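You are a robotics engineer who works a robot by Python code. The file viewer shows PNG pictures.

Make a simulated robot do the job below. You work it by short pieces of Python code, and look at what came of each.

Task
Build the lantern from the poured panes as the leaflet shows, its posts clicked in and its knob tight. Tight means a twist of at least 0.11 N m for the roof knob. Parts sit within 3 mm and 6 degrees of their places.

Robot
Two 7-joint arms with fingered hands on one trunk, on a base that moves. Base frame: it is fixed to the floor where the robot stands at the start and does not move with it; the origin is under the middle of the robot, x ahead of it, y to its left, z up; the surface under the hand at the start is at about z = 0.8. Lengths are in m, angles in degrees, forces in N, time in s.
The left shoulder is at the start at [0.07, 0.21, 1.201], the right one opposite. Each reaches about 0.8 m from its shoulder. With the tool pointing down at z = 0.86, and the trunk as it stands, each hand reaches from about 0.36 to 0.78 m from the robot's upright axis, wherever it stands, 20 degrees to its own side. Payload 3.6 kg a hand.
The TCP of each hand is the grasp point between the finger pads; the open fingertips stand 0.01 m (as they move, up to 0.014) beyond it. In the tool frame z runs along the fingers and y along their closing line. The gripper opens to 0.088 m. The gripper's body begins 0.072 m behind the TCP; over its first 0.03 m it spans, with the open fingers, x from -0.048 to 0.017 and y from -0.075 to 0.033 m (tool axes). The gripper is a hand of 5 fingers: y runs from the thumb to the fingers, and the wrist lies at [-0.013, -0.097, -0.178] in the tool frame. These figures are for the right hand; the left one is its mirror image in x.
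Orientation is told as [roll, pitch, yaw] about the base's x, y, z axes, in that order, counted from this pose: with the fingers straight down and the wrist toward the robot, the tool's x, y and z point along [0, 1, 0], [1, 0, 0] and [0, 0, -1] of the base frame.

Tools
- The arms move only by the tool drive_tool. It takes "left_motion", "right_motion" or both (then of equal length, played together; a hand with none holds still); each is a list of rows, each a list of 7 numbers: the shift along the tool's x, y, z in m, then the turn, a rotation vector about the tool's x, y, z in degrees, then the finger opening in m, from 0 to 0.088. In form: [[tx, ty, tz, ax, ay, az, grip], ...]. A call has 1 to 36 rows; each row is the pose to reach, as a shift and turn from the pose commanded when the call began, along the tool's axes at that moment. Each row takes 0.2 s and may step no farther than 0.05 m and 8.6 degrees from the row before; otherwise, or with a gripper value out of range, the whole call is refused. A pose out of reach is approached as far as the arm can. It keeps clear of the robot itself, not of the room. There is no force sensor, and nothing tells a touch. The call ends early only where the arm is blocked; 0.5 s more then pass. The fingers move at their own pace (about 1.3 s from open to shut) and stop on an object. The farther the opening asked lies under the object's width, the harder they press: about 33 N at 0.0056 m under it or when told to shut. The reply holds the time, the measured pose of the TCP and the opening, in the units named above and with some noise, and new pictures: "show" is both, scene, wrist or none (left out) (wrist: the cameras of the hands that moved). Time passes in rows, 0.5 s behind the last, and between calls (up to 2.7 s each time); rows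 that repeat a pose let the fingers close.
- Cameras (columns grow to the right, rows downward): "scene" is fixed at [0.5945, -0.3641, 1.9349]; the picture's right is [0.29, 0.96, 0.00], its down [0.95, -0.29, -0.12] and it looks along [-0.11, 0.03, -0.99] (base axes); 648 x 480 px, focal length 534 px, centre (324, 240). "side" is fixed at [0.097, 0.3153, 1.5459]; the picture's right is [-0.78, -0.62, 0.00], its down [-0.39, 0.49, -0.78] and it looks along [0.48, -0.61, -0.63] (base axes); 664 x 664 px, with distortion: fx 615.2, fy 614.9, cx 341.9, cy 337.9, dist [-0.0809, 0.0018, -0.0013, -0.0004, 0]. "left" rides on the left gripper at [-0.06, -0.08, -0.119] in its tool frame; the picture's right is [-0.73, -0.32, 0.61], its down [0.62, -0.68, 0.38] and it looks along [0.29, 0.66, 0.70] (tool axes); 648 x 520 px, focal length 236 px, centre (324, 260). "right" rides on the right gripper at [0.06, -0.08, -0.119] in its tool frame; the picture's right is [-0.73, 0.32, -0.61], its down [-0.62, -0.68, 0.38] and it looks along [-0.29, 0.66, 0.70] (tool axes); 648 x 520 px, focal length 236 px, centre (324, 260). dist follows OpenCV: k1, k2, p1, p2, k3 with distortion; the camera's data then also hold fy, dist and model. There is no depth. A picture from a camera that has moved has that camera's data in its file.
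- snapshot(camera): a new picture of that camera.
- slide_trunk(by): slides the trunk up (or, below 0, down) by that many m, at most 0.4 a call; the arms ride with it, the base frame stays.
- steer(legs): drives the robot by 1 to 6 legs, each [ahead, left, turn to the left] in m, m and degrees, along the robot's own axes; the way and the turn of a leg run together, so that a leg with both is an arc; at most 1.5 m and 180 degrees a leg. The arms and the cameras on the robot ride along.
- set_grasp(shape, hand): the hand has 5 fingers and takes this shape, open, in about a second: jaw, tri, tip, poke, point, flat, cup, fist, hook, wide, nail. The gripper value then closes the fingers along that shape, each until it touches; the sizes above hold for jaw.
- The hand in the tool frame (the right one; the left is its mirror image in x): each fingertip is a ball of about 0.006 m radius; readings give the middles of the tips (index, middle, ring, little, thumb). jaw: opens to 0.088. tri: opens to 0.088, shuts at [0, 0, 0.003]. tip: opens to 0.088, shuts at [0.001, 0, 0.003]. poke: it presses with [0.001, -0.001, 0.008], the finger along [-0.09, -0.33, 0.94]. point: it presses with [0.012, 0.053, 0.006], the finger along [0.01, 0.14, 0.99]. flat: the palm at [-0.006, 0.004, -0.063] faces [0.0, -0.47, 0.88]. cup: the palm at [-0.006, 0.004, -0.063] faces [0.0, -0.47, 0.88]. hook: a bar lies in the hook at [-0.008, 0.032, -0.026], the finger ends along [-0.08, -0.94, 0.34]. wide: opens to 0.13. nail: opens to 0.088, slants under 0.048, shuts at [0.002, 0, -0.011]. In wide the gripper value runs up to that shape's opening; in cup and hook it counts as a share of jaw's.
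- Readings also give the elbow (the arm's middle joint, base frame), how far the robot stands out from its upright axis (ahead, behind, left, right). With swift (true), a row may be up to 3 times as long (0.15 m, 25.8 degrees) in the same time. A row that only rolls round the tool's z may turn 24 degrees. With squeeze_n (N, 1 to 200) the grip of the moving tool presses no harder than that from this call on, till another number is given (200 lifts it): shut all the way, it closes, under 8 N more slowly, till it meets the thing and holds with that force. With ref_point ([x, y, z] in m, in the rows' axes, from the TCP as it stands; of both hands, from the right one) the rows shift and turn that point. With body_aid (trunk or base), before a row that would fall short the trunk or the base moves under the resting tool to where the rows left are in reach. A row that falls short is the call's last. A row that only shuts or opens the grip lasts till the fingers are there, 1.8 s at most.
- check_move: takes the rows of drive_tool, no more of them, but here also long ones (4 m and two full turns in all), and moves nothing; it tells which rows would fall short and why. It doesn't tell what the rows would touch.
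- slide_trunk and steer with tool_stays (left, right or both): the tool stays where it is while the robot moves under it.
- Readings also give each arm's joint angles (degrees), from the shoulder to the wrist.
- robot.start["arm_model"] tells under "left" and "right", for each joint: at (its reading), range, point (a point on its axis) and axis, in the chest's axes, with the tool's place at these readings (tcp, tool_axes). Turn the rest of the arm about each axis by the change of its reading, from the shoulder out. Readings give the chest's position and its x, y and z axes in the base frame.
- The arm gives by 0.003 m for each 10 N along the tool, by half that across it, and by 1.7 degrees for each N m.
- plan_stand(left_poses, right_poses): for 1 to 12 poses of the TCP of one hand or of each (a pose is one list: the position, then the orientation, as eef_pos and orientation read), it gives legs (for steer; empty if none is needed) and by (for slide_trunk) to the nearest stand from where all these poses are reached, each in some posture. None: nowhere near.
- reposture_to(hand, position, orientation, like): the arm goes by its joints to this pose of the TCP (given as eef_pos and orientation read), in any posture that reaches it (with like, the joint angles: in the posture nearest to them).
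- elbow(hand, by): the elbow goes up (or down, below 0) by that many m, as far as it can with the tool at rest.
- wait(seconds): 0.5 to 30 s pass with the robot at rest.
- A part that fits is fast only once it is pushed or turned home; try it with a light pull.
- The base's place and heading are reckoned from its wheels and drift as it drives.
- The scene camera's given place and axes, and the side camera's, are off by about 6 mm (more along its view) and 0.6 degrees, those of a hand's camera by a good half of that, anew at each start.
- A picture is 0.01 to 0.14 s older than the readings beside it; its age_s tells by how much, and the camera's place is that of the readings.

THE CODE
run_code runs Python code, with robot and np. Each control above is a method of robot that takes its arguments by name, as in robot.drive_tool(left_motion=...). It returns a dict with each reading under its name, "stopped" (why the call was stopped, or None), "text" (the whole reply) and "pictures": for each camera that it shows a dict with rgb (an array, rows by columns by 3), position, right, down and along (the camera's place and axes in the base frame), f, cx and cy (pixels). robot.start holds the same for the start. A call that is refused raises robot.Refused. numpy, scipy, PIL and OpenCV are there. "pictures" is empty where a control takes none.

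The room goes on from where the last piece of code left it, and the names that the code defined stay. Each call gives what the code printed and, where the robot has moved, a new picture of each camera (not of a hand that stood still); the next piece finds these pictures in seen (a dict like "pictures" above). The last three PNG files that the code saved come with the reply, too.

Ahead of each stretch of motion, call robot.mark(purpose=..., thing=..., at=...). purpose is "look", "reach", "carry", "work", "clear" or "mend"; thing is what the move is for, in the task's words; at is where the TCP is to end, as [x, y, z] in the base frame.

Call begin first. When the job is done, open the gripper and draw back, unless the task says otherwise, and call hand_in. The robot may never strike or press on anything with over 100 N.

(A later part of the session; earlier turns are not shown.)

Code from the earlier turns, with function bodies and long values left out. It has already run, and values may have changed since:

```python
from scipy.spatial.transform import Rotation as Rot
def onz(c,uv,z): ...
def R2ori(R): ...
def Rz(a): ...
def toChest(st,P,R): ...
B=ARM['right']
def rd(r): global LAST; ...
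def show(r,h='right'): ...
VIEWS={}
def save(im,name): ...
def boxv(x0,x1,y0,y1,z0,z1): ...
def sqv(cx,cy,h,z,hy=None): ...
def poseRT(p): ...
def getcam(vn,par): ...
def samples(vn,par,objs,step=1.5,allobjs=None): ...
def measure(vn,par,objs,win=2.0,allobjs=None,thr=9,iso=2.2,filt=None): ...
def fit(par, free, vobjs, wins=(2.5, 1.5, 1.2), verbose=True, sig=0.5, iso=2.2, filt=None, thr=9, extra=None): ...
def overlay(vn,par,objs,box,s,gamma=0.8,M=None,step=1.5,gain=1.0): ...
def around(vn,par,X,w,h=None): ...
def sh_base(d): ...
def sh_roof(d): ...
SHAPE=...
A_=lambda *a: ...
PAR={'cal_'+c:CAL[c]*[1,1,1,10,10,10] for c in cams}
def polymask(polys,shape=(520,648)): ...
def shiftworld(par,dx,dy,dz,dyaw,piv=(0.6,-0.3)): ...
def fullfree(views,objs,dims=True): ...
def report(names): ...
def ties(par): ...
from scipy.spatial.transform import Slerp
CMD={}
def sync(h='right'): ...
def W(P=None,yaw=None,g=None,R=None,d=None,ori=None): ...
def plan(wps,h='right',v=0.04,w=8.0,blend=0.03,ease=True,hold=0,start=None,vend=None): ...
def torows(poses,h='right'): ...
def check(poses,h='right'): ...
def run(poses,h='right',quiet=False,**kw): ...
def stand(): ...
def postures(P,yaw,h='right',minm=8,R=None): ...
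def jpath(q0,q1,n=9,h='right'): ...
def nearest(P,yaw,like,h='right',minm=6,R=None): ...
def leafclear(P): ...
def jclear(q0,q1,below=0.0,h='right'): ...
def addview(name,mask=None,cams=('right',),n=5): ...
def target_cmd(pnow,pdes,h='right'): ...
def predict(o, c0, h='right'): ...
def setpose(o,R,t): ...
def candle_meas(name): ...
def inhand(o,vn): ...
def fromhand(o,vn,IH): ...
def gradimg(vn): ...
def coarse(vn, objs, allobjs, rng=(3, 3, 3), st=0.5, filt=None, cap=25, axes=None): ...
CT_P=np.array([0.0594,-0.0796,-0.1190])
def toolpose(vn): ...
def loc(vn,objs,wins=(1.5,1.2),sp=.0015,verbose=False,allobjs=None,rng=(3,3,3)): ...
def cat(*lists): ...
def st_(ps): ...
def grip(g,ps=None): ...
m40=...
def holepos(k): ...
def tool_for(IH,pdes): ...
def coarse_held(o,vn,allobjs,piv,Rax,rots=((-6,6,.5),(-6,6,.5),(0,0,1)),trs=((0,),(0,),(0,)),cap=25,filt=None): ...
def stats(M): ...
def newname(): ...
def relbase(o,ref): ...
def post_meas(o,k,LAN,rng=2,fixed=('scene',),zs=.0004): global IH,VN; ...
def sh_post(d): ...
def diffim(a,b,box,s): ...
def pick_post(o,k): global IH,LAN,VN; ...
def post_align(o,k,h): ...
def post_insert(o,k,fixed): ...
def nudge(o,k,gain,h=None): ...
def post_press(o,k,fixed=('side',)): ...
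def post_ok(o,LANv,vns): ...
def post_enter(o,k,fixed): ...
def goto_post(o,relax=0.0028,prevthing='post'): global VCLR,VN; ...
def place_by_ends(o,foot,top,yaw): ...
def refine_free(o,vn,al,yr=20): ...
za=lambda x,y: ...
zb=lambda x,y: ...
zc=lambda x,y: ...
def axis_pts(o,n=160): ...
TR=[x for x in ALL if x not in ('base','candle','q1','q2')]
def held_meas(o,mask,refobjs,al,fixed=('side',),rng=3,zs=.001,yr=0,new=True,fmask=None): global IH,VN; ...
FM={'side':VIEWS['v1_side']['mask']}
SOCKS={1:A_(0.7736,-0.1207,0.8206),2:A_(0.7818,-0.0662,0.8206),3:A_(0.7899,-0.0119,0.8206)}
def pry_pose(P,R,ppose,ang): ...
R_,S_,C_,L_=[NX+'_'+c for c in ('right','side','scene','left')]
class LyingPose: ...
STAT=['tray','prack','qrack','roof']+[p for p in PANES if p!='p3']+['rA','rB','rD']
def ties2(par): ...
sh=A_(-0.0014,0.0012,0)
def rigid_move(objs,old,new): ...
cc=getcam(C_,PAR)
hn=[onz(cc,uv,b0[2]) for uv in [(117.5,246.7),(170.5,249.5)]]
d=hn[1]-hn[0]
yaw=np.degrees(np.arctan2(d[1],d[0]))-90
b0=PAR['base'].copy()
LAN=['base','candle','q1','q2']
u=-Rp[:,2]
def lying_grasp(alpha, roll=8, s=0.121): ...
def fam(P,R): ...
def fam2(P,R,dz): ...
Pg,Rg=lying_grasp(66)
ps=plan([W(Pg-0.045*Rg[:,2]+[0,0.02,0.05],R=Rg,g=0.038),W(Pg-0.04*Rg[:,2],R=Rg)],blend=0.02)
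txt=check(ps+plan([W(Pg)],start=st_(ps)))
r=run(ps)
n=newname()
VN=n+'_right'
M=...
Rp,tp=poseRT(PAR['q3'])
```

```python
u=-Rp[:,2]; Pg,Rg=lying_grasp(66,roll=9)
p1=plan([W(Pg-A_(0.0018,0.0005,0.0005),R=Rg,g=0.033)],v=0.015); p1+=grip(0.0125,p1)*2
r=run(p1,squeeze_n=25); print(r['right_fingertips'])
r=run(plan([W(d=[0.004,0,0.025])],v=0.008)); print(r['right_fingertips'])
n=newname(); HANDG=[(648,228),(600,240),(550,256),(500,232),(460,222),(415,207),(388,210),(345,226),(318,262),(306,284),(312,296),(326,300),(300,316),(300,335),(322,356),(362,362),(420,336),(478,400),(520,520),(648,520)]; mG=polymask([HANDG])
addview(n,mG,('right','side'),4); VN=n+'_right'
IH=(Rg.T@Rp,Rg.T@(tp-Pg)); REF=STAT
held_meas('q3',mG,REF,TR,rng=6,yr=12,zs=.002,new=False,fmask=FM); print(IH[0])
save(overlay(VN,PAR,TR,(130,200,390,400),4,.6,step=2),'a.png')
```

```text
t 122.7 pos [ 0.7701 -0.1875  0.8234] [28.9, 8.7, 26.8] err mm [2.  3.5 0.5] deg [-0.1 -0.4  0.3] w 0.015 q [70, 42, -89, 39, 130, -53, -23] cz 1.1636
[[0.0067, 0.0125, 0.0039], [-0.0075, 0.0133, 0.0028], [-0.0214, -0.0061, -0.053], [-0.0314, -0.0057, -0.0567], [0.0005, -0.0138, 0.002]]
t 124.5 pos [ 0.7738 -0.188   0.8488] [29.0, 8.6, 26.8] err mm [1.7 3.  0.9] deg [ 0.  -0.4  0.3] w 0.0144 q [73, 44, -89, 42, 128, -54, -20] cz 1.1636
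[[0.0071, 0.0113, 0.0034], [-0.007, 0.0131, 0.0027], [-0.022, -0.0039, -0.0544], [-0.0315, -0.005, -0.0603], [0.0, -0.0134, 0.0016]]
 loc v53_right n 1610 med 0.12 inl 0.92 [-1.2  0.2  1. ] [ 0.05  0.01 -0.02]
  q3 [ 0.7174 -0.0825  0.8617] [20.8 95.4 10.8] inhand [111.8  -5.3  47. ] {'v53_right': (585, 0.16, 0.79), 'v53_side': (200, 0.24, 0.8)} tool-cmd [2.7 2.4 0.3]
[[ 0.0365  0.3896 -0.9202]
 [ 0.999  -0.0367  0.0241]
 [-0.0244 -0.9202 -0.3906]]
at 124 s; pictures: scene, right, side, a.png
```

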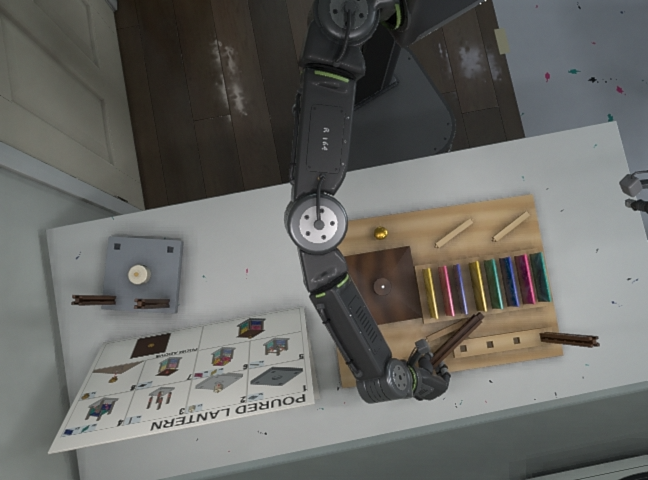

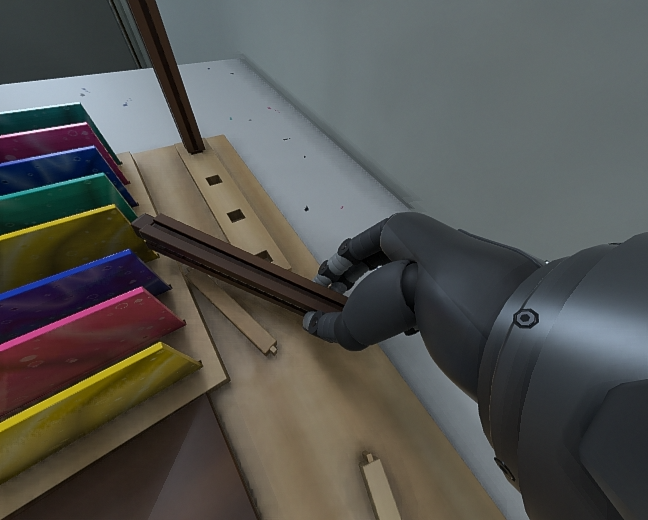

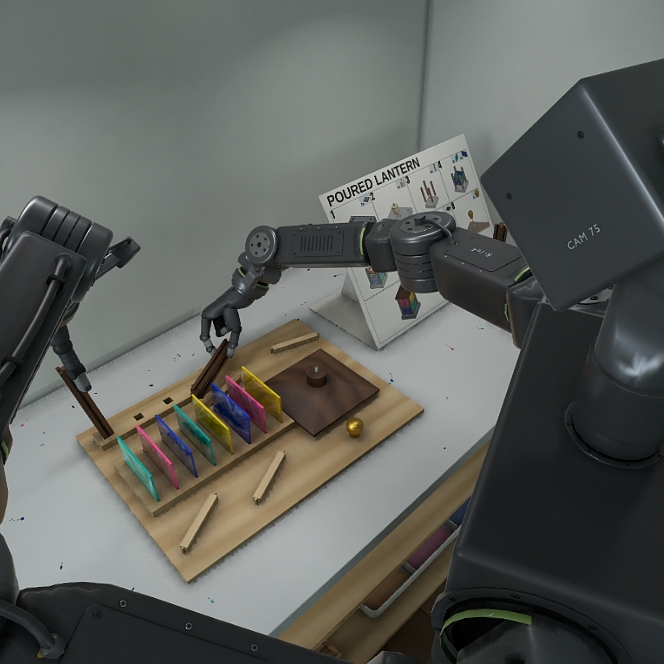

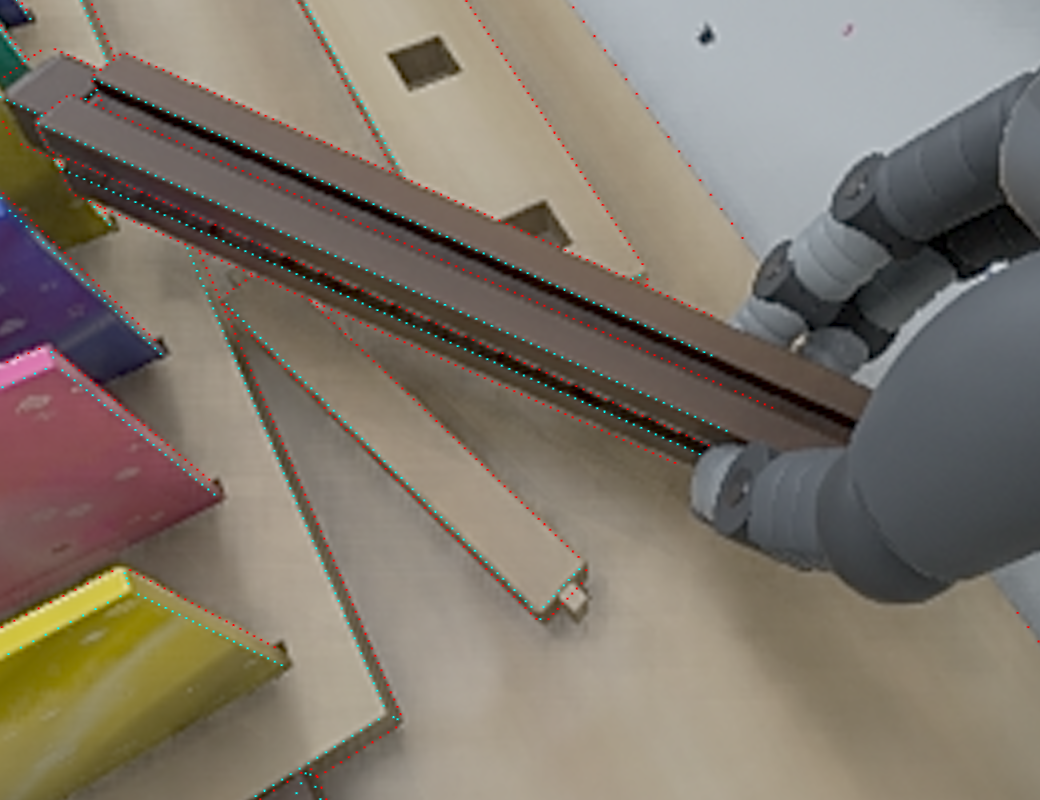

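```python
hp=holepos('nr'); Pd,Rd=tool_for(IH,A_(hp[0],hp[1],hp[2]+0.012+0.008,PAR['base'][3],0,0)); print(Pd,R2ori(Rd))
c=CMD['right']; sl=Slerp([0,1],Rot.from_matrix([c['R'],Rd]))
ps=plan([W(c['P']+[0.0,0,0.075]),W([0.71,-0.24,1.0],R=sl(0.3).as_matrix()),W([0.62,-0.36,1.02],R=sl(0.62).as_matrix()),W([0.50,-0.54,1.01],R=sl(0.9).as_matrix()),W(Pd+[0.005,0.035,0.035],R=Rd),W(Pd,R=Rd)],v=0.03,w=6,blend=0.02)
def sweep(ps,IH,pts):
    out=[]
    for P,R,g in ps:
        Rp=R@IH[0]; tp=P+R@IH[1]; X=np.array([tp+Rp@A_(*x) for x in pts]+[P+R@A_(0,0.05,-0.03),P+R@B.wt,P+R@CT_P])
        out.append((X[0],min(leafclear(x) for x in X)))
    return out
sw=sweep(ps,IH,[(0,0,-0.012),(0,0,0.156)]); print(np.round([s[0] for s in sw][::2],2).tolist(),min(s[1] for s in sw))
txt=check(ps+plan([W(d=[0,0,-0.03])],start=st_(ps))); print(len(ps),txt.split('\n')[0]); assert txt.startswith('every')
robot.mark(purpose='carry',thing='post',at=list(Pd+[0,0,-0.02]))
r=run(ps); print(r['right_fingertips'])
LAN=['base','candle','q1','q2','q3']
held_meas('q3',mG,['base','q1','q2'],LAN,fixed=('scene',),rng=5,yr=6,zs=.002); print(relbase('q3',hp))
save(overlay(VN,PAR,LAN,(60,20,400,360),3,.6,step=2),'a.png')
```

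```text
[ 0.3704 -0.7402  0.9656] [-67.0008  -1.3829 -22.1637]
[[0.71, -0.07, 0.88], [0.71, -0.08, 0.94], [0.69, -0.09, 0.94], [0.68, -0.11, 0.95], [0.66, -0.14, 0.95], [0.64, -0.2, 0.93], [0.61, -0.25, 0.92], [0.58, -0.32, 0.91], [0.56, -0.38, 0.9], [0.53, -0.44, 0.89], [0.5, -0.51, 0.88], [0.46, -0.56, 0.88], [0.43, -0.62, 0.87], [0.4, -0.67, 0.87], [0.37, -0.72, 0.85], [0.37, -0.74, 0.83]] 0.07437961735049355
31 right hand would fall short: row 14, 15, 16, 17, 18, 19, 20, 21, 22, 23, 24, 25, 26, 27, 28, 29, 30, 31, 32 (row 14: joint 3, 6 at its end (1 is at the shoulder); short by 0.028 m and 5.0 degrees; another posture of the arm reaches the last pose; with body_aid the robot looks for a place from which the rows are in reach)
Traceback (most recent call last):
  File "code84", line 12, in <module>
    txt=check(ps+plan([W(d=[0,0,-0.03])],start=st_(ps))); print(len(ps),txt.split('\n')[0]); assert txt.startswith('every')
                                                                                                    ~~~~~~~~~~~~~~^^^^^^^^^
AssertionError
at 124 s; pictures: scene, side
```

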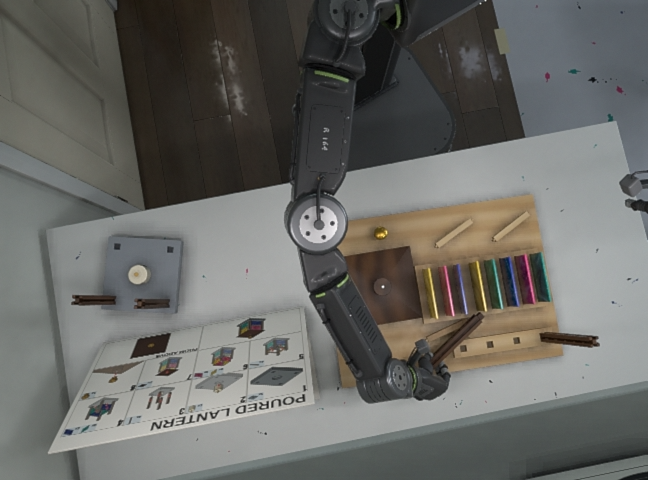

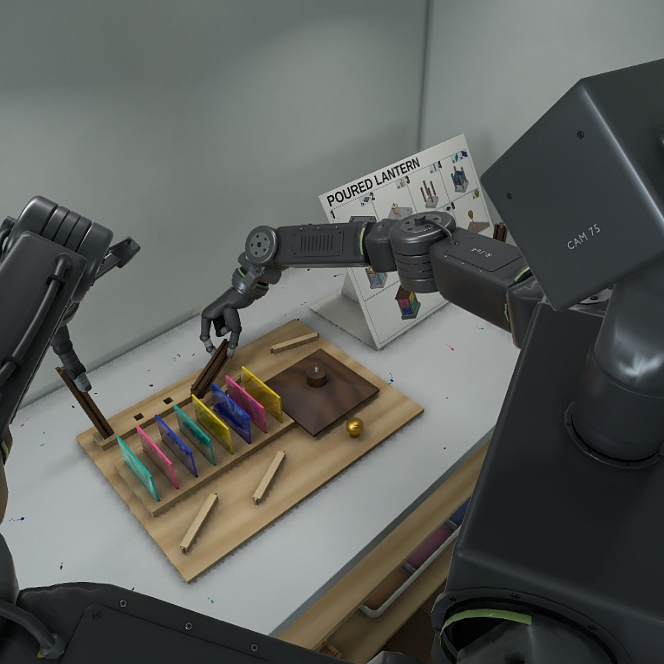

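```python
def variant(f1,f2,f3,f4):
    return plan([W(c['P']+[0.0,0,0.075]),W([0.70,-0.25,0.98],R=sl(f1).as_matrix()),W([0.58,-0.42,0.99],R=sl(f2).as_matrix()),W([0.46,-0.60,1.01],R=sl(f3).as_matrix()),W([0.385,-0.71,1.01],R=sl(f4).as_matrix()),W(Pd+[0.002,0.005,0.025],R=Rd),W(Pd,R=Rd)],v=0.035,w=7,blend=0.02)
good=None
for f in [(0.12,0.3,0.55,0.85),(0.1,0.25,0.4,0.7),(0.05,0.15,0.3,0.55),(0.05,0.2,0.3,0.4)]:
    ps=variant(*f); sw=sweep(ps,IH,[(0,0,-0.012),(0,0,0.156)])
    txt=check(ps+plan([W(d=[0,0,-0.03])],start=st_(ps))); print(f,len(ps),round(min(s[1] for s in sw),3),txt.split('\n')[0][:230])
    if txt.startswith('every'): good=ps; print(np.round([s[0] for s in sw][::2],2).tolist()); break
```

```text
(0.12, 0.3, 0.55, 0.85) 27 0.063 every row is in reach
[[0.71, -0.07, 0.88], [0.7, -0.08, 0.94], [0.66, -0.11, 0.96], [0.63, -0.16, 0.96], [0.59, -0.22, 0.96], [0.56, -0.27, 0.95], [0.52, -0.33, 0.94], [0.49, -0.4, 0.93], [0.46, -0.46, 0.92], [0.43, -0.53, 0.91], [0.4, -0.6, 0.89], [0.38, -0.68, 0.88], [0.37, -0.73, 0.86], [0.37, -0.74, 0.83]]
at 124 s; pictures: scene, side
```

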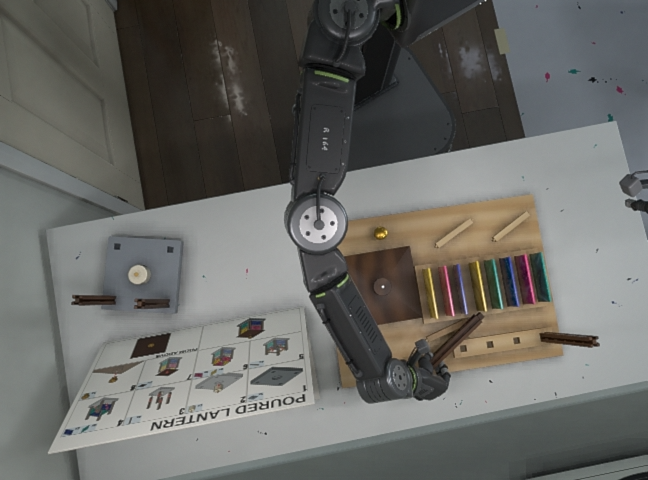

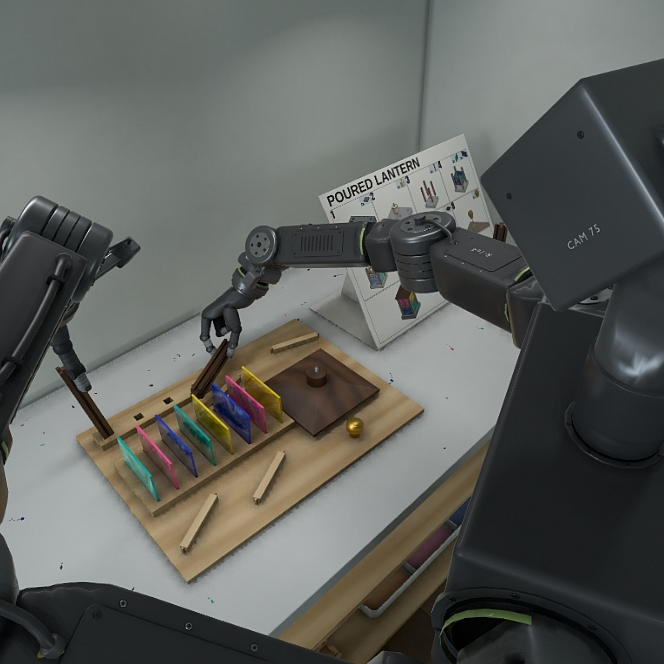

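```python
f1,f2,f3,f4=f
ps=plan([W(c['P']+[0.008,-0.008,0.004])],ease=False)
ps+=plan([W(c['P']+[0.004,-0.012,0.075]),W([0.70,-0.25,0.98],R=sl(f1).as_matrix()),W([0.58,-0.42,0.99],R=sl(f2).as_matrix()),W([0.455,-0.60,1.01],R=sl(f3).as_matrix()),W([0.385,-0.71,1.01],R=sl(f4).as_matrix()),W(Pd+[0.002,0.005,0.025],R=Rd),W(Pd,R=Rd)],v=0.035,w=7,blend=0.02,start=st_(ps))
txt=check(ps+plan([W(d=[0,0,-0.03])],start=st_(ps))); print(len(ps),txt.split('\n')[0]); assert txt.startswith('every')
robot.mark(purpose='carry',thing='post',at=list(Pd+[0,0,-0.02]))
r=run(ps); print(r['right_fingertips'])
LAN=['base','candle','q1','q2','q3']
held_meas('q3',mG,['base','q1','q2'],LAN,fixed=('scene',),rng=5,yr=6,zs=.002); print(relbase('q3',hp))
save(overlay(VN,PAR,LAN,(60,20,400,360),3,.6,step=2),'a.png')
```

```text
28 every row is in reach
t 131.4 pos [ 0.3758 -0.7393  0.9651] [-66.8, -1.3, -21.7] err mm [ 5.4  0.9 -0.5] deg [0.2 0.  0.5] w 0.0145 q [85, 132, -111, 111, 2, -62, 34] cz 1.163
[[0.0073, 0.0117, 0.0035], [-0.0074, 0.0134, 0.003], [-0.0213, -0.0032, -0.0551], [-0.031, -0.0052, -0.0584], [0.0, -0.0134, 0.0016]]
 loc v54_right n 1555 med 0.13 inl 0.95 [ 1.2 -1.  -1.5] [-0.03 -0.09 -0.05]
  q3 [ 0.3789 -0.7354  0.8458] [-16.9   2.3  -1.4] inhand [111.2  -1.6  43.5] {'v54_right': (574, 0.1, 0.88), 'v54_scene': (44, 0.32, 0.68)} tool-cmd [ 5.9  1.8 -0.5]
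(array([ 8.71,  7.04, 21.51]), 'yaw 3.1', 'lean(top toward x,y)', array([-1.3 , -2.41]))
at 131 s; pictures: scene, right, side, a.png
```

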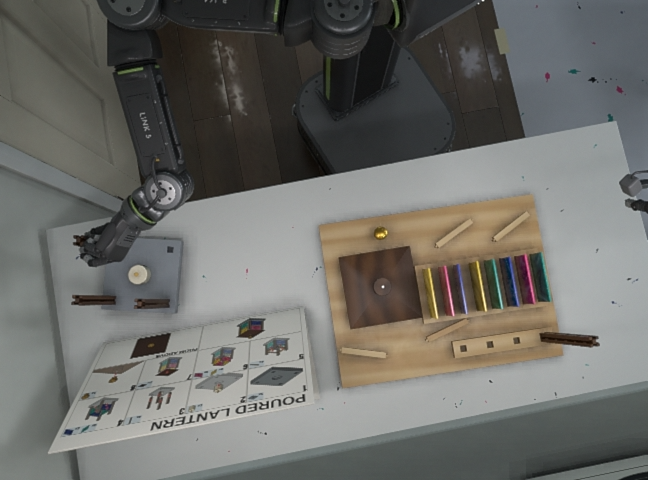

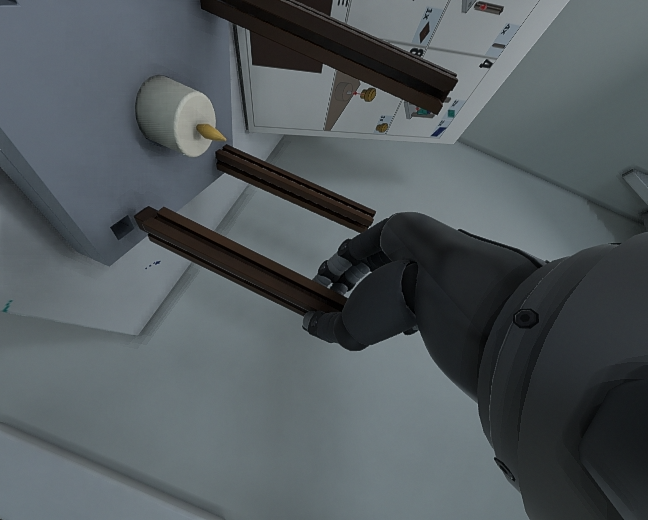

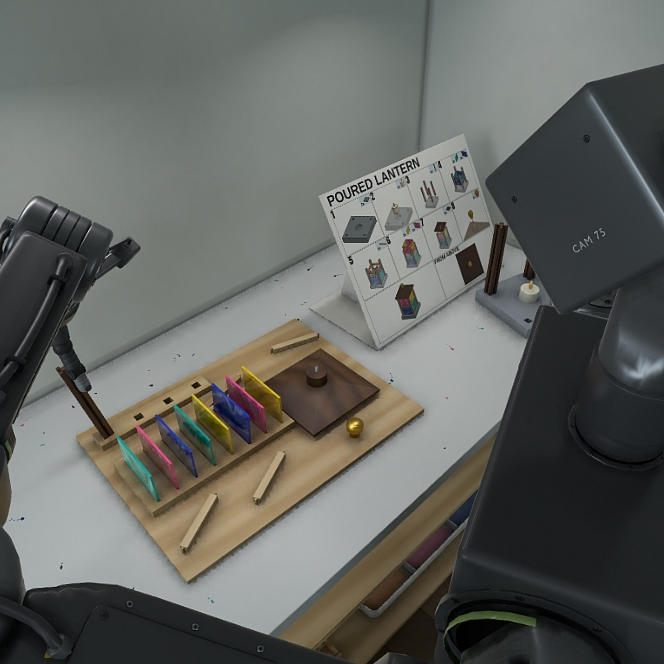

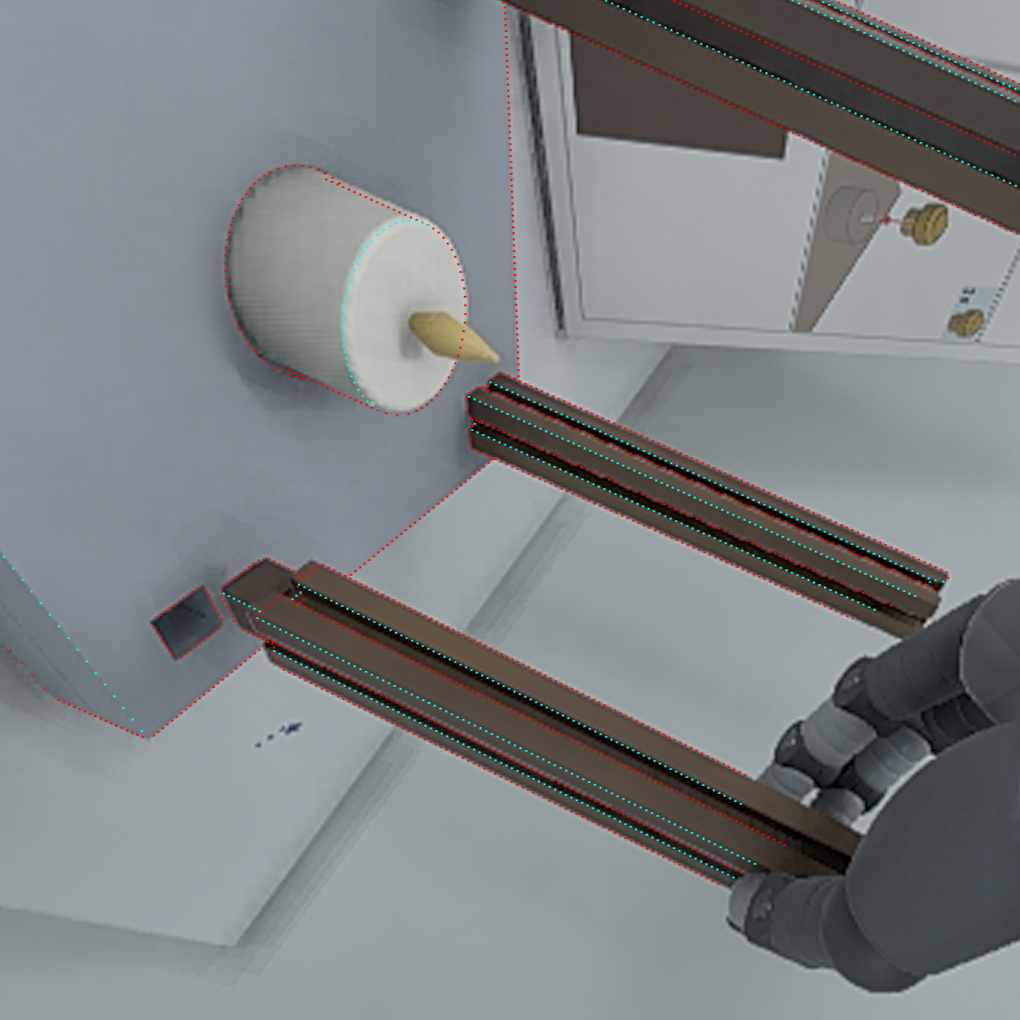

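```python
def resync(gain=0.7):
    Pt,Rt=toolpose(VN); c=CMD['right']
    c['P']=c['P']+gain*(Pt-c['P']); c['R']=Rot.from_rotvec(gain*Rot.from_matrix(Rt@c['R'].T).as_rotvec()).as_matrix()@c['R']
resync(0.9)
SM=polymask([[(0,0),(230,0),(200,215),(140,245),(112,266),(84,266),(84,246),(96,232),(70,215)]],(480,648))
def m3(rng=2,zs=.002):
    held_meas('q3',mG,['base','q1','q2'],LAN,fixed=(),rng=rng,zs=zs); print('  ',*relbase('q3',holepos('nr')))
run(post_align('q3','nr',0.003)); m3()
M,SD=fit(PAR,{'q3':(range(6),None,[.005,.005,.005,3,3,3])},{VN:(['q3'],LAN)},wins=(1.3,1.2),verbose=False); print(SD,relbase('q3',hp))
save(overlay(VN,PAR,LAN,(85,185,185,265),10,.6,step=1.5),'a.png')
```

```text
t 133.1 pos [ 0.3692 -0.7387  0.9596] [-69.5, -0.6, -24.9] err mm [-0.2 -0.1  0.8] deg [-0.4 -0.3 -0. ] w 0.0137 q [86, 130, -113, 110, 0, -67, 35] cz 1.163
 loc v55_right n 1494 med 0.14 inl 0.93 [ 0.1 -1.4 -0.4] [ 0.01 -0.03 -0.08]
  q3 [ 0.3666 -0.7364  0.8378] [-19.6   1.1   1.3] inhand [113.6  -5.2  42.2] {'v55_right': (626, 0.11, 0.9)} tool-cmd [1.  0.1 0.2]
   [-2.48  1.91 13.51] yaw 0.5 lean(top toward x,y) [ 1.3  -1.04]
{'q3': array([0.    , 0.0005, 0.0004, 0.2271, 0.413 , 0.1902])} (array([-2.37,  1.64, 13.23]), 'yaw 0.4', 'lean(top toward x,y)', array([ 1.2 , -0.81]))
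at 133 s; pictures: scene, right, side, a.png
```

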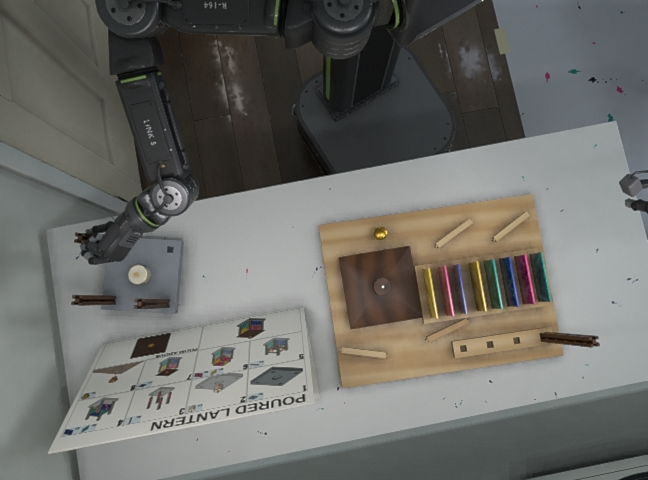

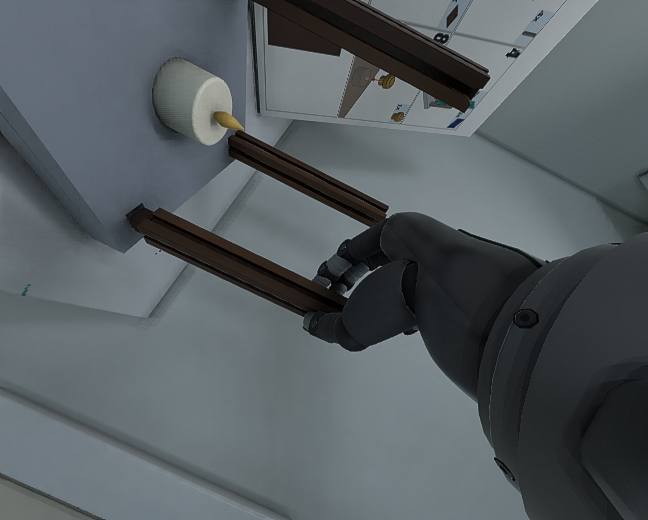

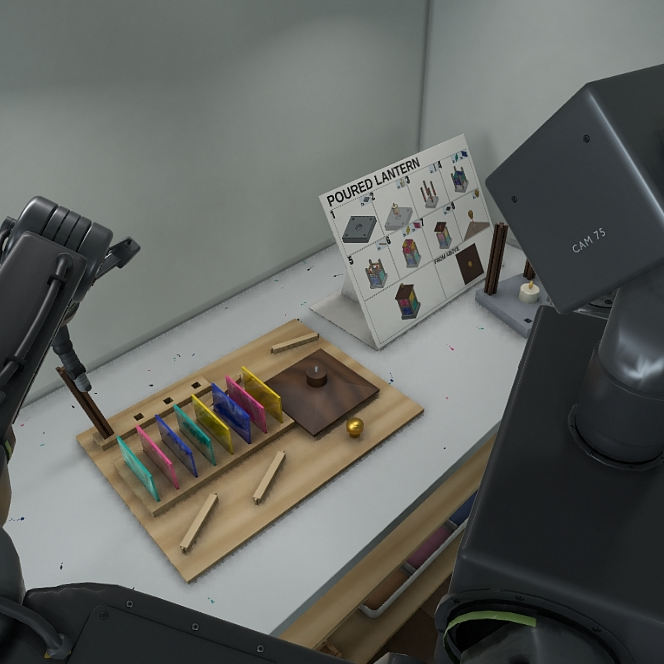

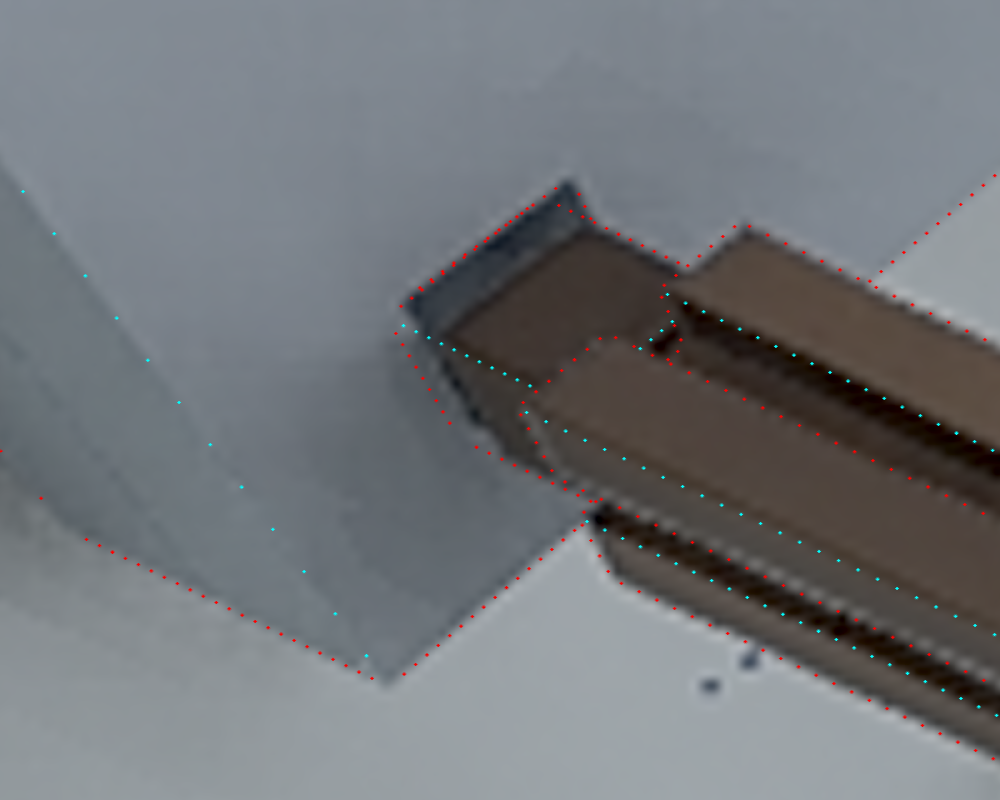

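```python
def sh_post(d):
    a,g,c,H,pg,pl,g2,hc,Hc,ch,cw=d; out=[]
    for sx in(-1,1):
        for sy in (-1,1):
            V=[[sx*x,sy*y,z] for z in (0,H-hc) for x in (g,a) for y in (g,a)]+[[sx*x,sy*y,H] for x in (g2,a) for y in (g2,a)]
            out.append(('solid',np.array(V)))
    peg=np.r_[boxv(-pg,pg,-pg,pg,-pl+ch,0),sqv(0,0,pg-cw,-pl)]
    return out+[('solid',boxv(-c,c,-c,c,0,Hc)),('solid',peg)]
SHAPE['post']=sh_post; PAR['d_post']=np.r_[PAR['d_post'][:9],0.0025,0.0018]
cur=PAR['q3'].copy(); nopeg=lambda s:s['pi']!=5
ims=[]
for vn,p0,al,box in [('v53_right',A_(0.7174,-0.0825,0.8617,20.8,95.4,10.8),TR,(122,200,172,250)),('v54_right',A_(0.3789,-0.7354,0.8458,-16.9,2.3,-1.4),LAN,(122,195,172,245)),('v55_right',cur,LAN,(118,195,168,245))]:
    PAR['q3']=p0.copy()
    M,SD=fit(PAR,{'q3':(range(6),None,[.003,.003,.003,3,3,3])},{vn:(['q3'],al)},wins=(2,1.5,1.3,1.2),verbose=False,filt=nopeg,thr=5); print(stats(M),SD['q3'][:3]*1000,inhand('q3',vn)[1],relbase('q3',hp))
    ims.append(overlay(vn,PAR,al,box,10,.6))
save(np.hstack(ims),'a.png')
```

```text
{'v53_right': (512, 0.11, 0.85)} [0.0811 0.5887 0.6059] [ 0.1115 -0.006   0.0459] (array([102.97, 735.46,  38.44]), 'yaw 40.7', 'lean(top toward x,y)', array([ 42.07, -38.32]))
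{'v54_right': (574, 0.11, 0.92)} [0.1078 0.6106 0.5042] [ 0.1112 -0.0016  0.0434] (array([ 8.69,  7.09, 21.52]), 'yaw 3.1', 'lean(top toward x,y)', array([-1.4 , -2.23]))
{'v55_right': (606, 0.11, 0.91)} [0.0516 0.5786 0.3911] [ 0.1135 -0.005   0.0425] (array([-2.34,  1.61, 13.5 ]), 'yaw 0.4', 'lean(top toward x,y)', array([ 1.19, -0.78]))
at 133 s; pictures: a.png
```

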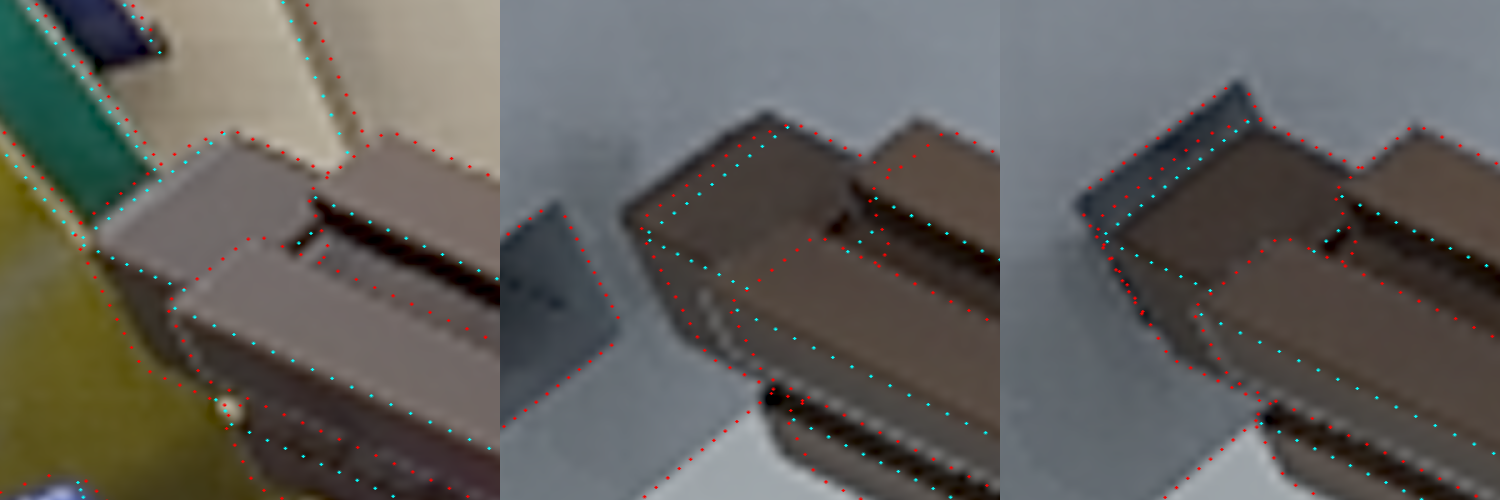

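```python
PAR['d_post'][[5,9,10]]=[0.0115,0.0015,0.0012]
IH=inhand('q3',VN)
def m3(rng=2,zs=.002):
    global IH
    held_meas('q3',mG,['base','q1','q2'],LAN,fixed=(),rng=rng,zs=zs)
    Rp,tp=poseRT(PAR['q3']); ends=lambda s:abs(s['tg']@A_(0.9,0.43))<0.8 and s['pi']<4
    g=coarse_held('q3',VN,LAN,tp,Rp,rots=((0,0,1),)*3,trs=((0,),(0,),np.arange(-3,3.1,.25)),filt=ends)
    M,SD=fit(PAR,{'q3':(range(6),None,[.002,.002,.002,2,1,1])},{VN:(['q3'],LAN)},wins=(1.3,1.2),verbose=False,filt=nopeg,thr=5); IH=inhand('q3',VN)
    print('  ',g[0][5]*1000,*relbase('q3',holepos('nr')),np.round(IH[1]*1000,1))
hp=holepos('nr'); P,R=target_cmd(PAR['q3'],A_(hp[0],hp[1],hp[2]+0.014,PAR['base'][3],0.4,0.5))
run(plan([W(P,R=R)],v=0.003,ease=False)); m3()
e=relbase('q3',hp)[0]
if max(abs(e[:2]))<1.5:
    ps=nudge('q3','nr',0.7); ps+=plan([W(d=[0,0,-(e[2]-8.5)*1e-3])],v=0.0014,ease=False,start=st_(ps)); run(ps); m3()
save(overlay(VN,PAR,LAN,(105,190,185,250),10,.6,step=1.5),'a.png')
```

```text
t 134.0 pos [ 0.3703 -0.7415  0.9605] [-69.9, -1.0, -25.6] err mm [ 0.4 -1.9  1.2] deg [-0.3  0.  -0.3] w 0.0147 q [86, 130, -114, 110, 0, -68, 36] cz 1.163
 loc v56_right n 1465 med 0.14 inl 0.92 [ 1.  -1.  -0.8] [-0.05 -0.01 -0.07]
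  q3 [ 0.3711 -0.7372  0.8377] [-19.4   1.6  -0.5] inhand [114.7  -2.7  39.7] {'v56_right': (608, 0.12, 0.91)} tool-cmd [ 0.9  0.1 -0.3]
   0.0 [ 1.99  2.73 13.43] yaw 0.6 lean(top toward x,y) [-0.43 -1.7 ] [114.7  -2.8  39.6]
at 134 s; pictures: scene, side, a.png
```

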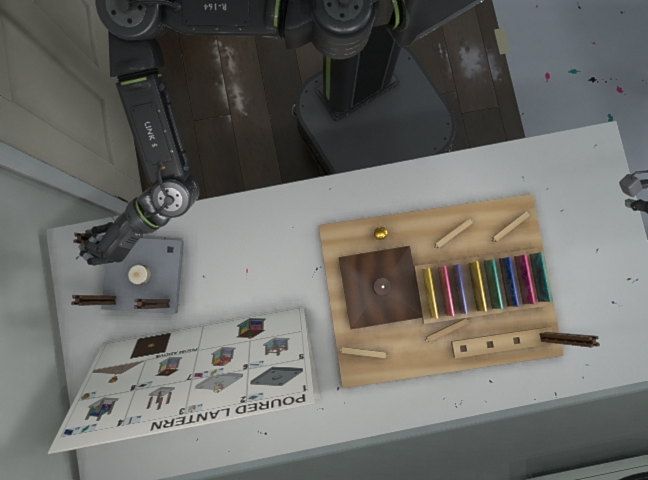

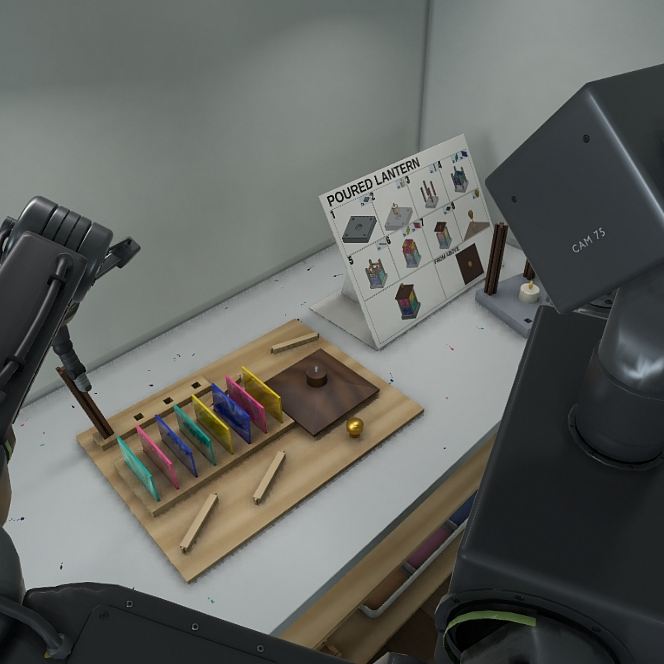

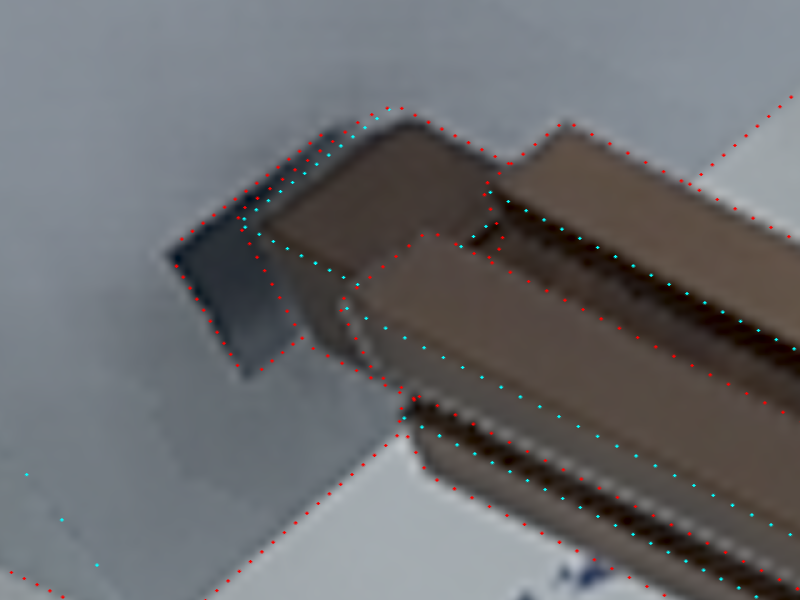

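```python
PAR['d_post'][[5,9,10]]=[0.0105,0.001,0.0008]
dd=Rz(PAR['base'][3])@A_(-0.0014,-0.0031,-0.0018)
ps=plan([W(d=dd)],v=0.005,ease=False,hold=1); ps+=plan([W(d=[0,0,-0.004])],v=0.002,ease=False,start=st_(ps))
run(ps); m3()
save(overlay(VN,PAR,LAN,(105,190,185,250),10,.6,step=1.5),'a.png')
```

```text
t 135.5 pos [ 0.3677 -0.7438  0.9552] [-70.0, -1.0, -25.6] err mm [ 0.1 -1.7  1.7] deg [-0.4  0.1 -0.3] w 0.0138 q [86, 130, -115, 109, -1, -67, 37] cz 1.1636
 loc v57_right n 1458 med 0.14 inl 0.93 [ 1.4 -0.5 -1.4] [ 0.05 -0.14 -0.11]
  q3 [ 0.3676 -0.7419  0.8363] [-18.7   0.4  -0.6] inhand [111.2  -3.   40.2] {'v57_right': (617, 0.12, 0.85)} tool-cmd [ 0.8 -0.5  1.1]
   0.0 [ 0.21 -2.7  12.16] yaw 1.3 lean(top toward x,y) [-0.42 -0.78] [111.2  -3.1  39.9]
at 135 s; pictures: scene, right, side, a.png
```

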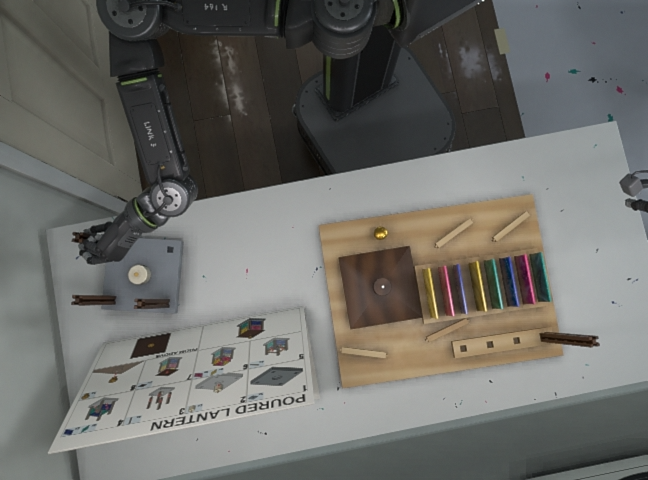

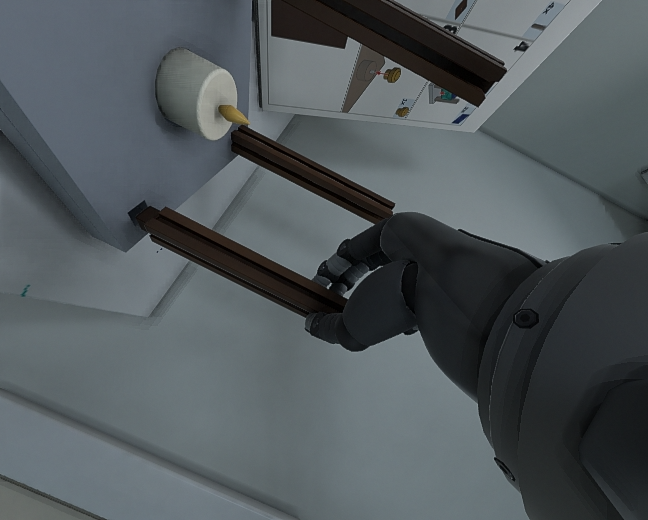

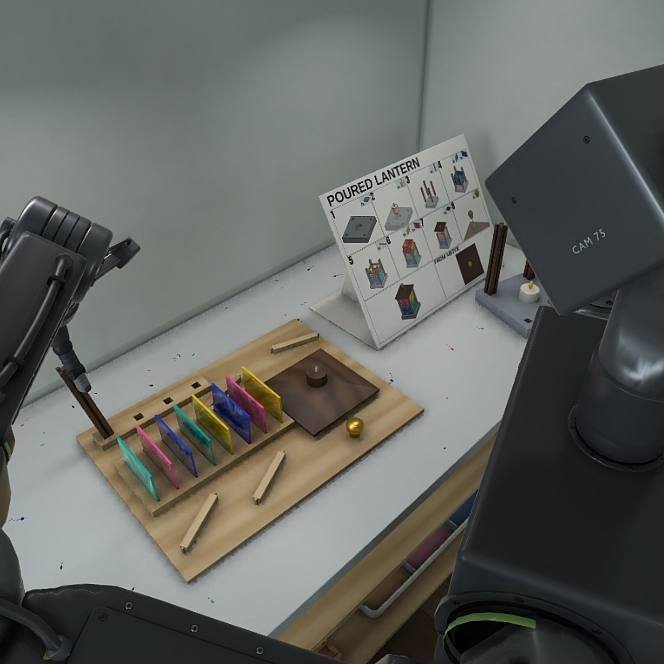

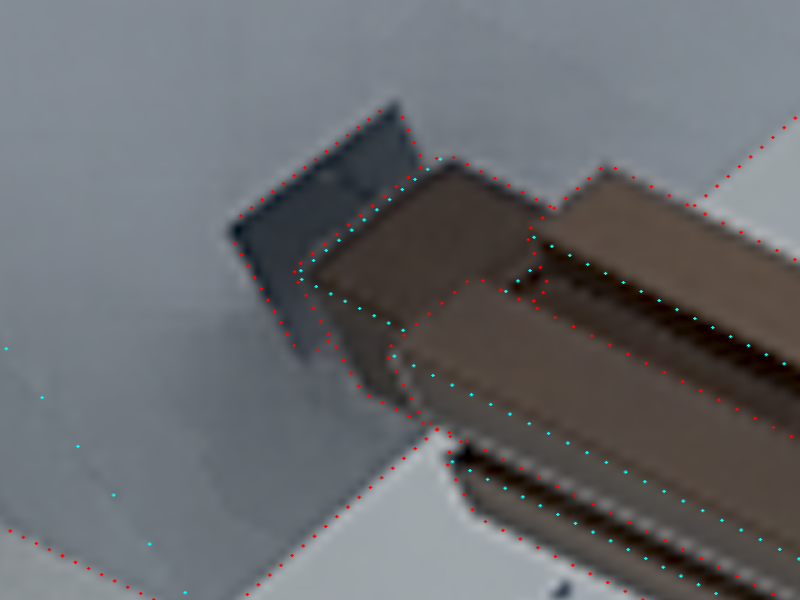

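```python
PAR['d_post'][[5,9,10]]=[0.012,0.0028,0.002]
ps=plan([W(d=[0,0,0.0042])],v=0.005,ease=False)
ps+=plan([W(d=Rz(PAR['base'][3])@A_(0,0.0022,0))],ease=False,hold=1,start=st_(ps)); ps+=plan([W(d=[0,0,-0.004])],v=0.002,ease=False,start=st_(ps))
run(ps); m3()
save(overlay(VN,PAR,LAN,(105,190,185,250),8,.6,step=1.5),'a.png')
```

```text
t 137.2 pos [ 0.3671 -0.7406  0.956 ] [-70.0, -1.1, -25.4] err mm [-1.2 -0.6  2.3] deg [-0.5 -0.  -0.1] w 0.0141 q [86, 130, -115, 110, -1, -68, 37] cz 1.1636
 loc v58_right n 1460 med 0.14 inl 0.93 [-1.  -0.8 -0.4] [-0.02 -0.02 -0.06]
  q3 [ 0.3755 -0.7362  0.8371] [-18.    2.9  -3.2] inhand [113.1   2.4  34.3] {'v58_right': (280, 0.49, 0.5)} tool-cmd [ 0.4 -0.1  1.3]
   -3.0 [6.05 5.28 9.21] yaw 1.8 lean(top toward x,y) [-3.16 -2.85] [116.5   2.6  35.4]
at 137 s; pictures: scene, side, a.png
```

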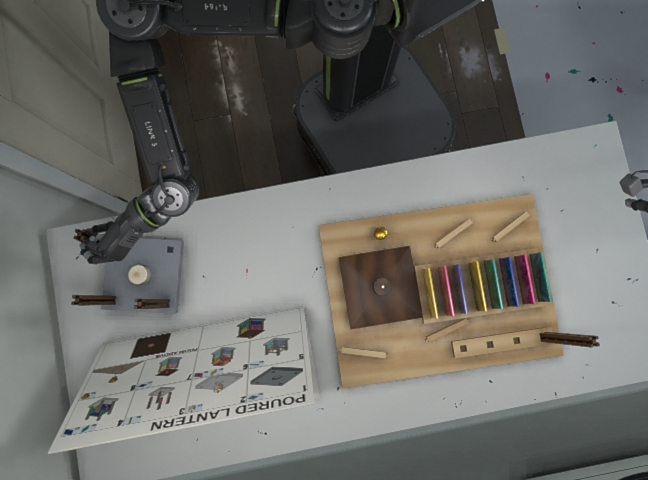

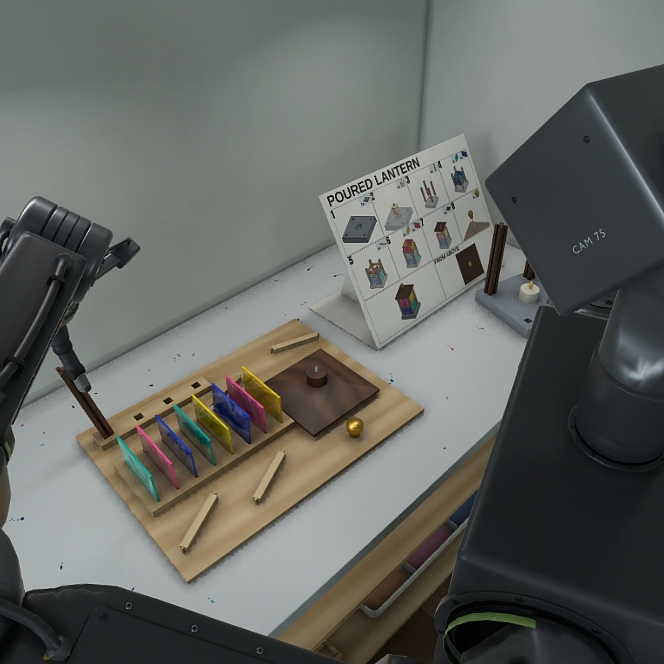

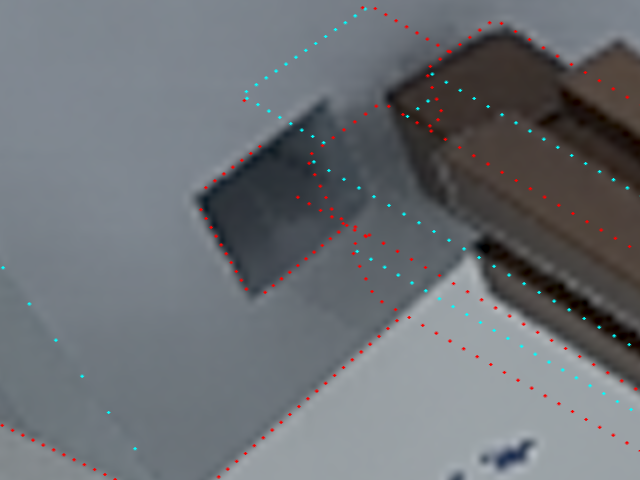

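```python
def m3(rng=3,new=True):
    global IH,VN
    if new:
        n=newname(); addview(n,mG,('right',),n=3); VN=n+'_right'
    fromhand('q3',VN,IH); loc(VN,['base','q1','q2'],allobjs=LAN); fromhand('q3',VN,IH); Pt,Rt=toolpose(VN)
    for rg,st in ((rng,rng/8),(1,.3)):
        Rp,tp=poseRT(PAR['q3']); g,s=coarse_held('q3',VN,LAN,Pt,Rp,rots=((-rg,rg,st),(-rg,rg,st),(0,0,1)),trs=((-.7,0,.7),(0,),(-2,-1,0,1,2)))
        M,SD=fit(PAR,{'q3':(range(6),None,[.002,.002,.002,2,1,1])},{VN:(['q3'],LAN)},wins=(1.5,1.2),verbose=False,filt=nopeg,thr=5)
        Rp,tp=poseRT(PAR['q3']); ends=lambda s:abs(s['tg']@A_(0.9,0.43))<0.8 and s['pi']<4
        g=coarse_held('q3',VN,LAN,tp,Rp,rots=((0,0,1),)*3,trs=((0,),(0,),np.arange(-3,3.1,.25)),filt=ends)
    M,SD=fit(PAR,{'q3':(range(6),None,[.002,.002,.002,2,1,1])},{VN:(['q3'],LAN)},wins=(1.3,1.2),verbose=False,filt=nopeg,thr=5); IH=inhand('q3',VN)
    print('  ',*relbase('q3',holepos('nr')),np.round(IH[1]*1000,1),stats(M))
PAR['q3']=A_(0.3676,-0.7419,0.8363,-18.7,0.4,-0.6); IH=inhand('q3','v57_right')
robot.mark(purpose='mend',thing='post',at=list(CMD['right']['P']+[0,0,0.008]))
r=run(plan([W(d=[0,0,0.009])],v=0.005,ease=False,hold=1)); print(r['right_fingertips']); m3(10)
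save(overlay(VN,PAR,LAN,(105,170,345,330),4,.6,step=1.5),'a.png')
```

```text
t 138.5 pos [ 0.368  -0.7422  0.9617] [-69.9, -1.0, -25.4] err mm [-0.3 -2.2 -1. ] deg [-0.3  0.  -0.1] w 0.0124 q [85, 130, -113, 110, 0, -68, 36] cz 1.1618
[[0.0073, 0.0123, 0.0038], [-0.0068, 0.0116, 0.0027], [-0.0213, -0.0032, -0.0551], [-0.031, -0.0052, -0.0584], [-0.0002, -0.0137, 0.0015]]
 loc v59_right n 1462 med 0.14 inl 0.94 [ 0.9  1.2 -2.1] [-0.01 -0.03 -0.07]
   [ 8.3   2.68 18.42] yaw -1.5 lean(top toward x,y) [-4.19 -3.13] [114.    4.9  36.1] {'v59_right': (572, 0.11, 0.91)}
at 138 s; pictures: scene, right, side, a.png
```

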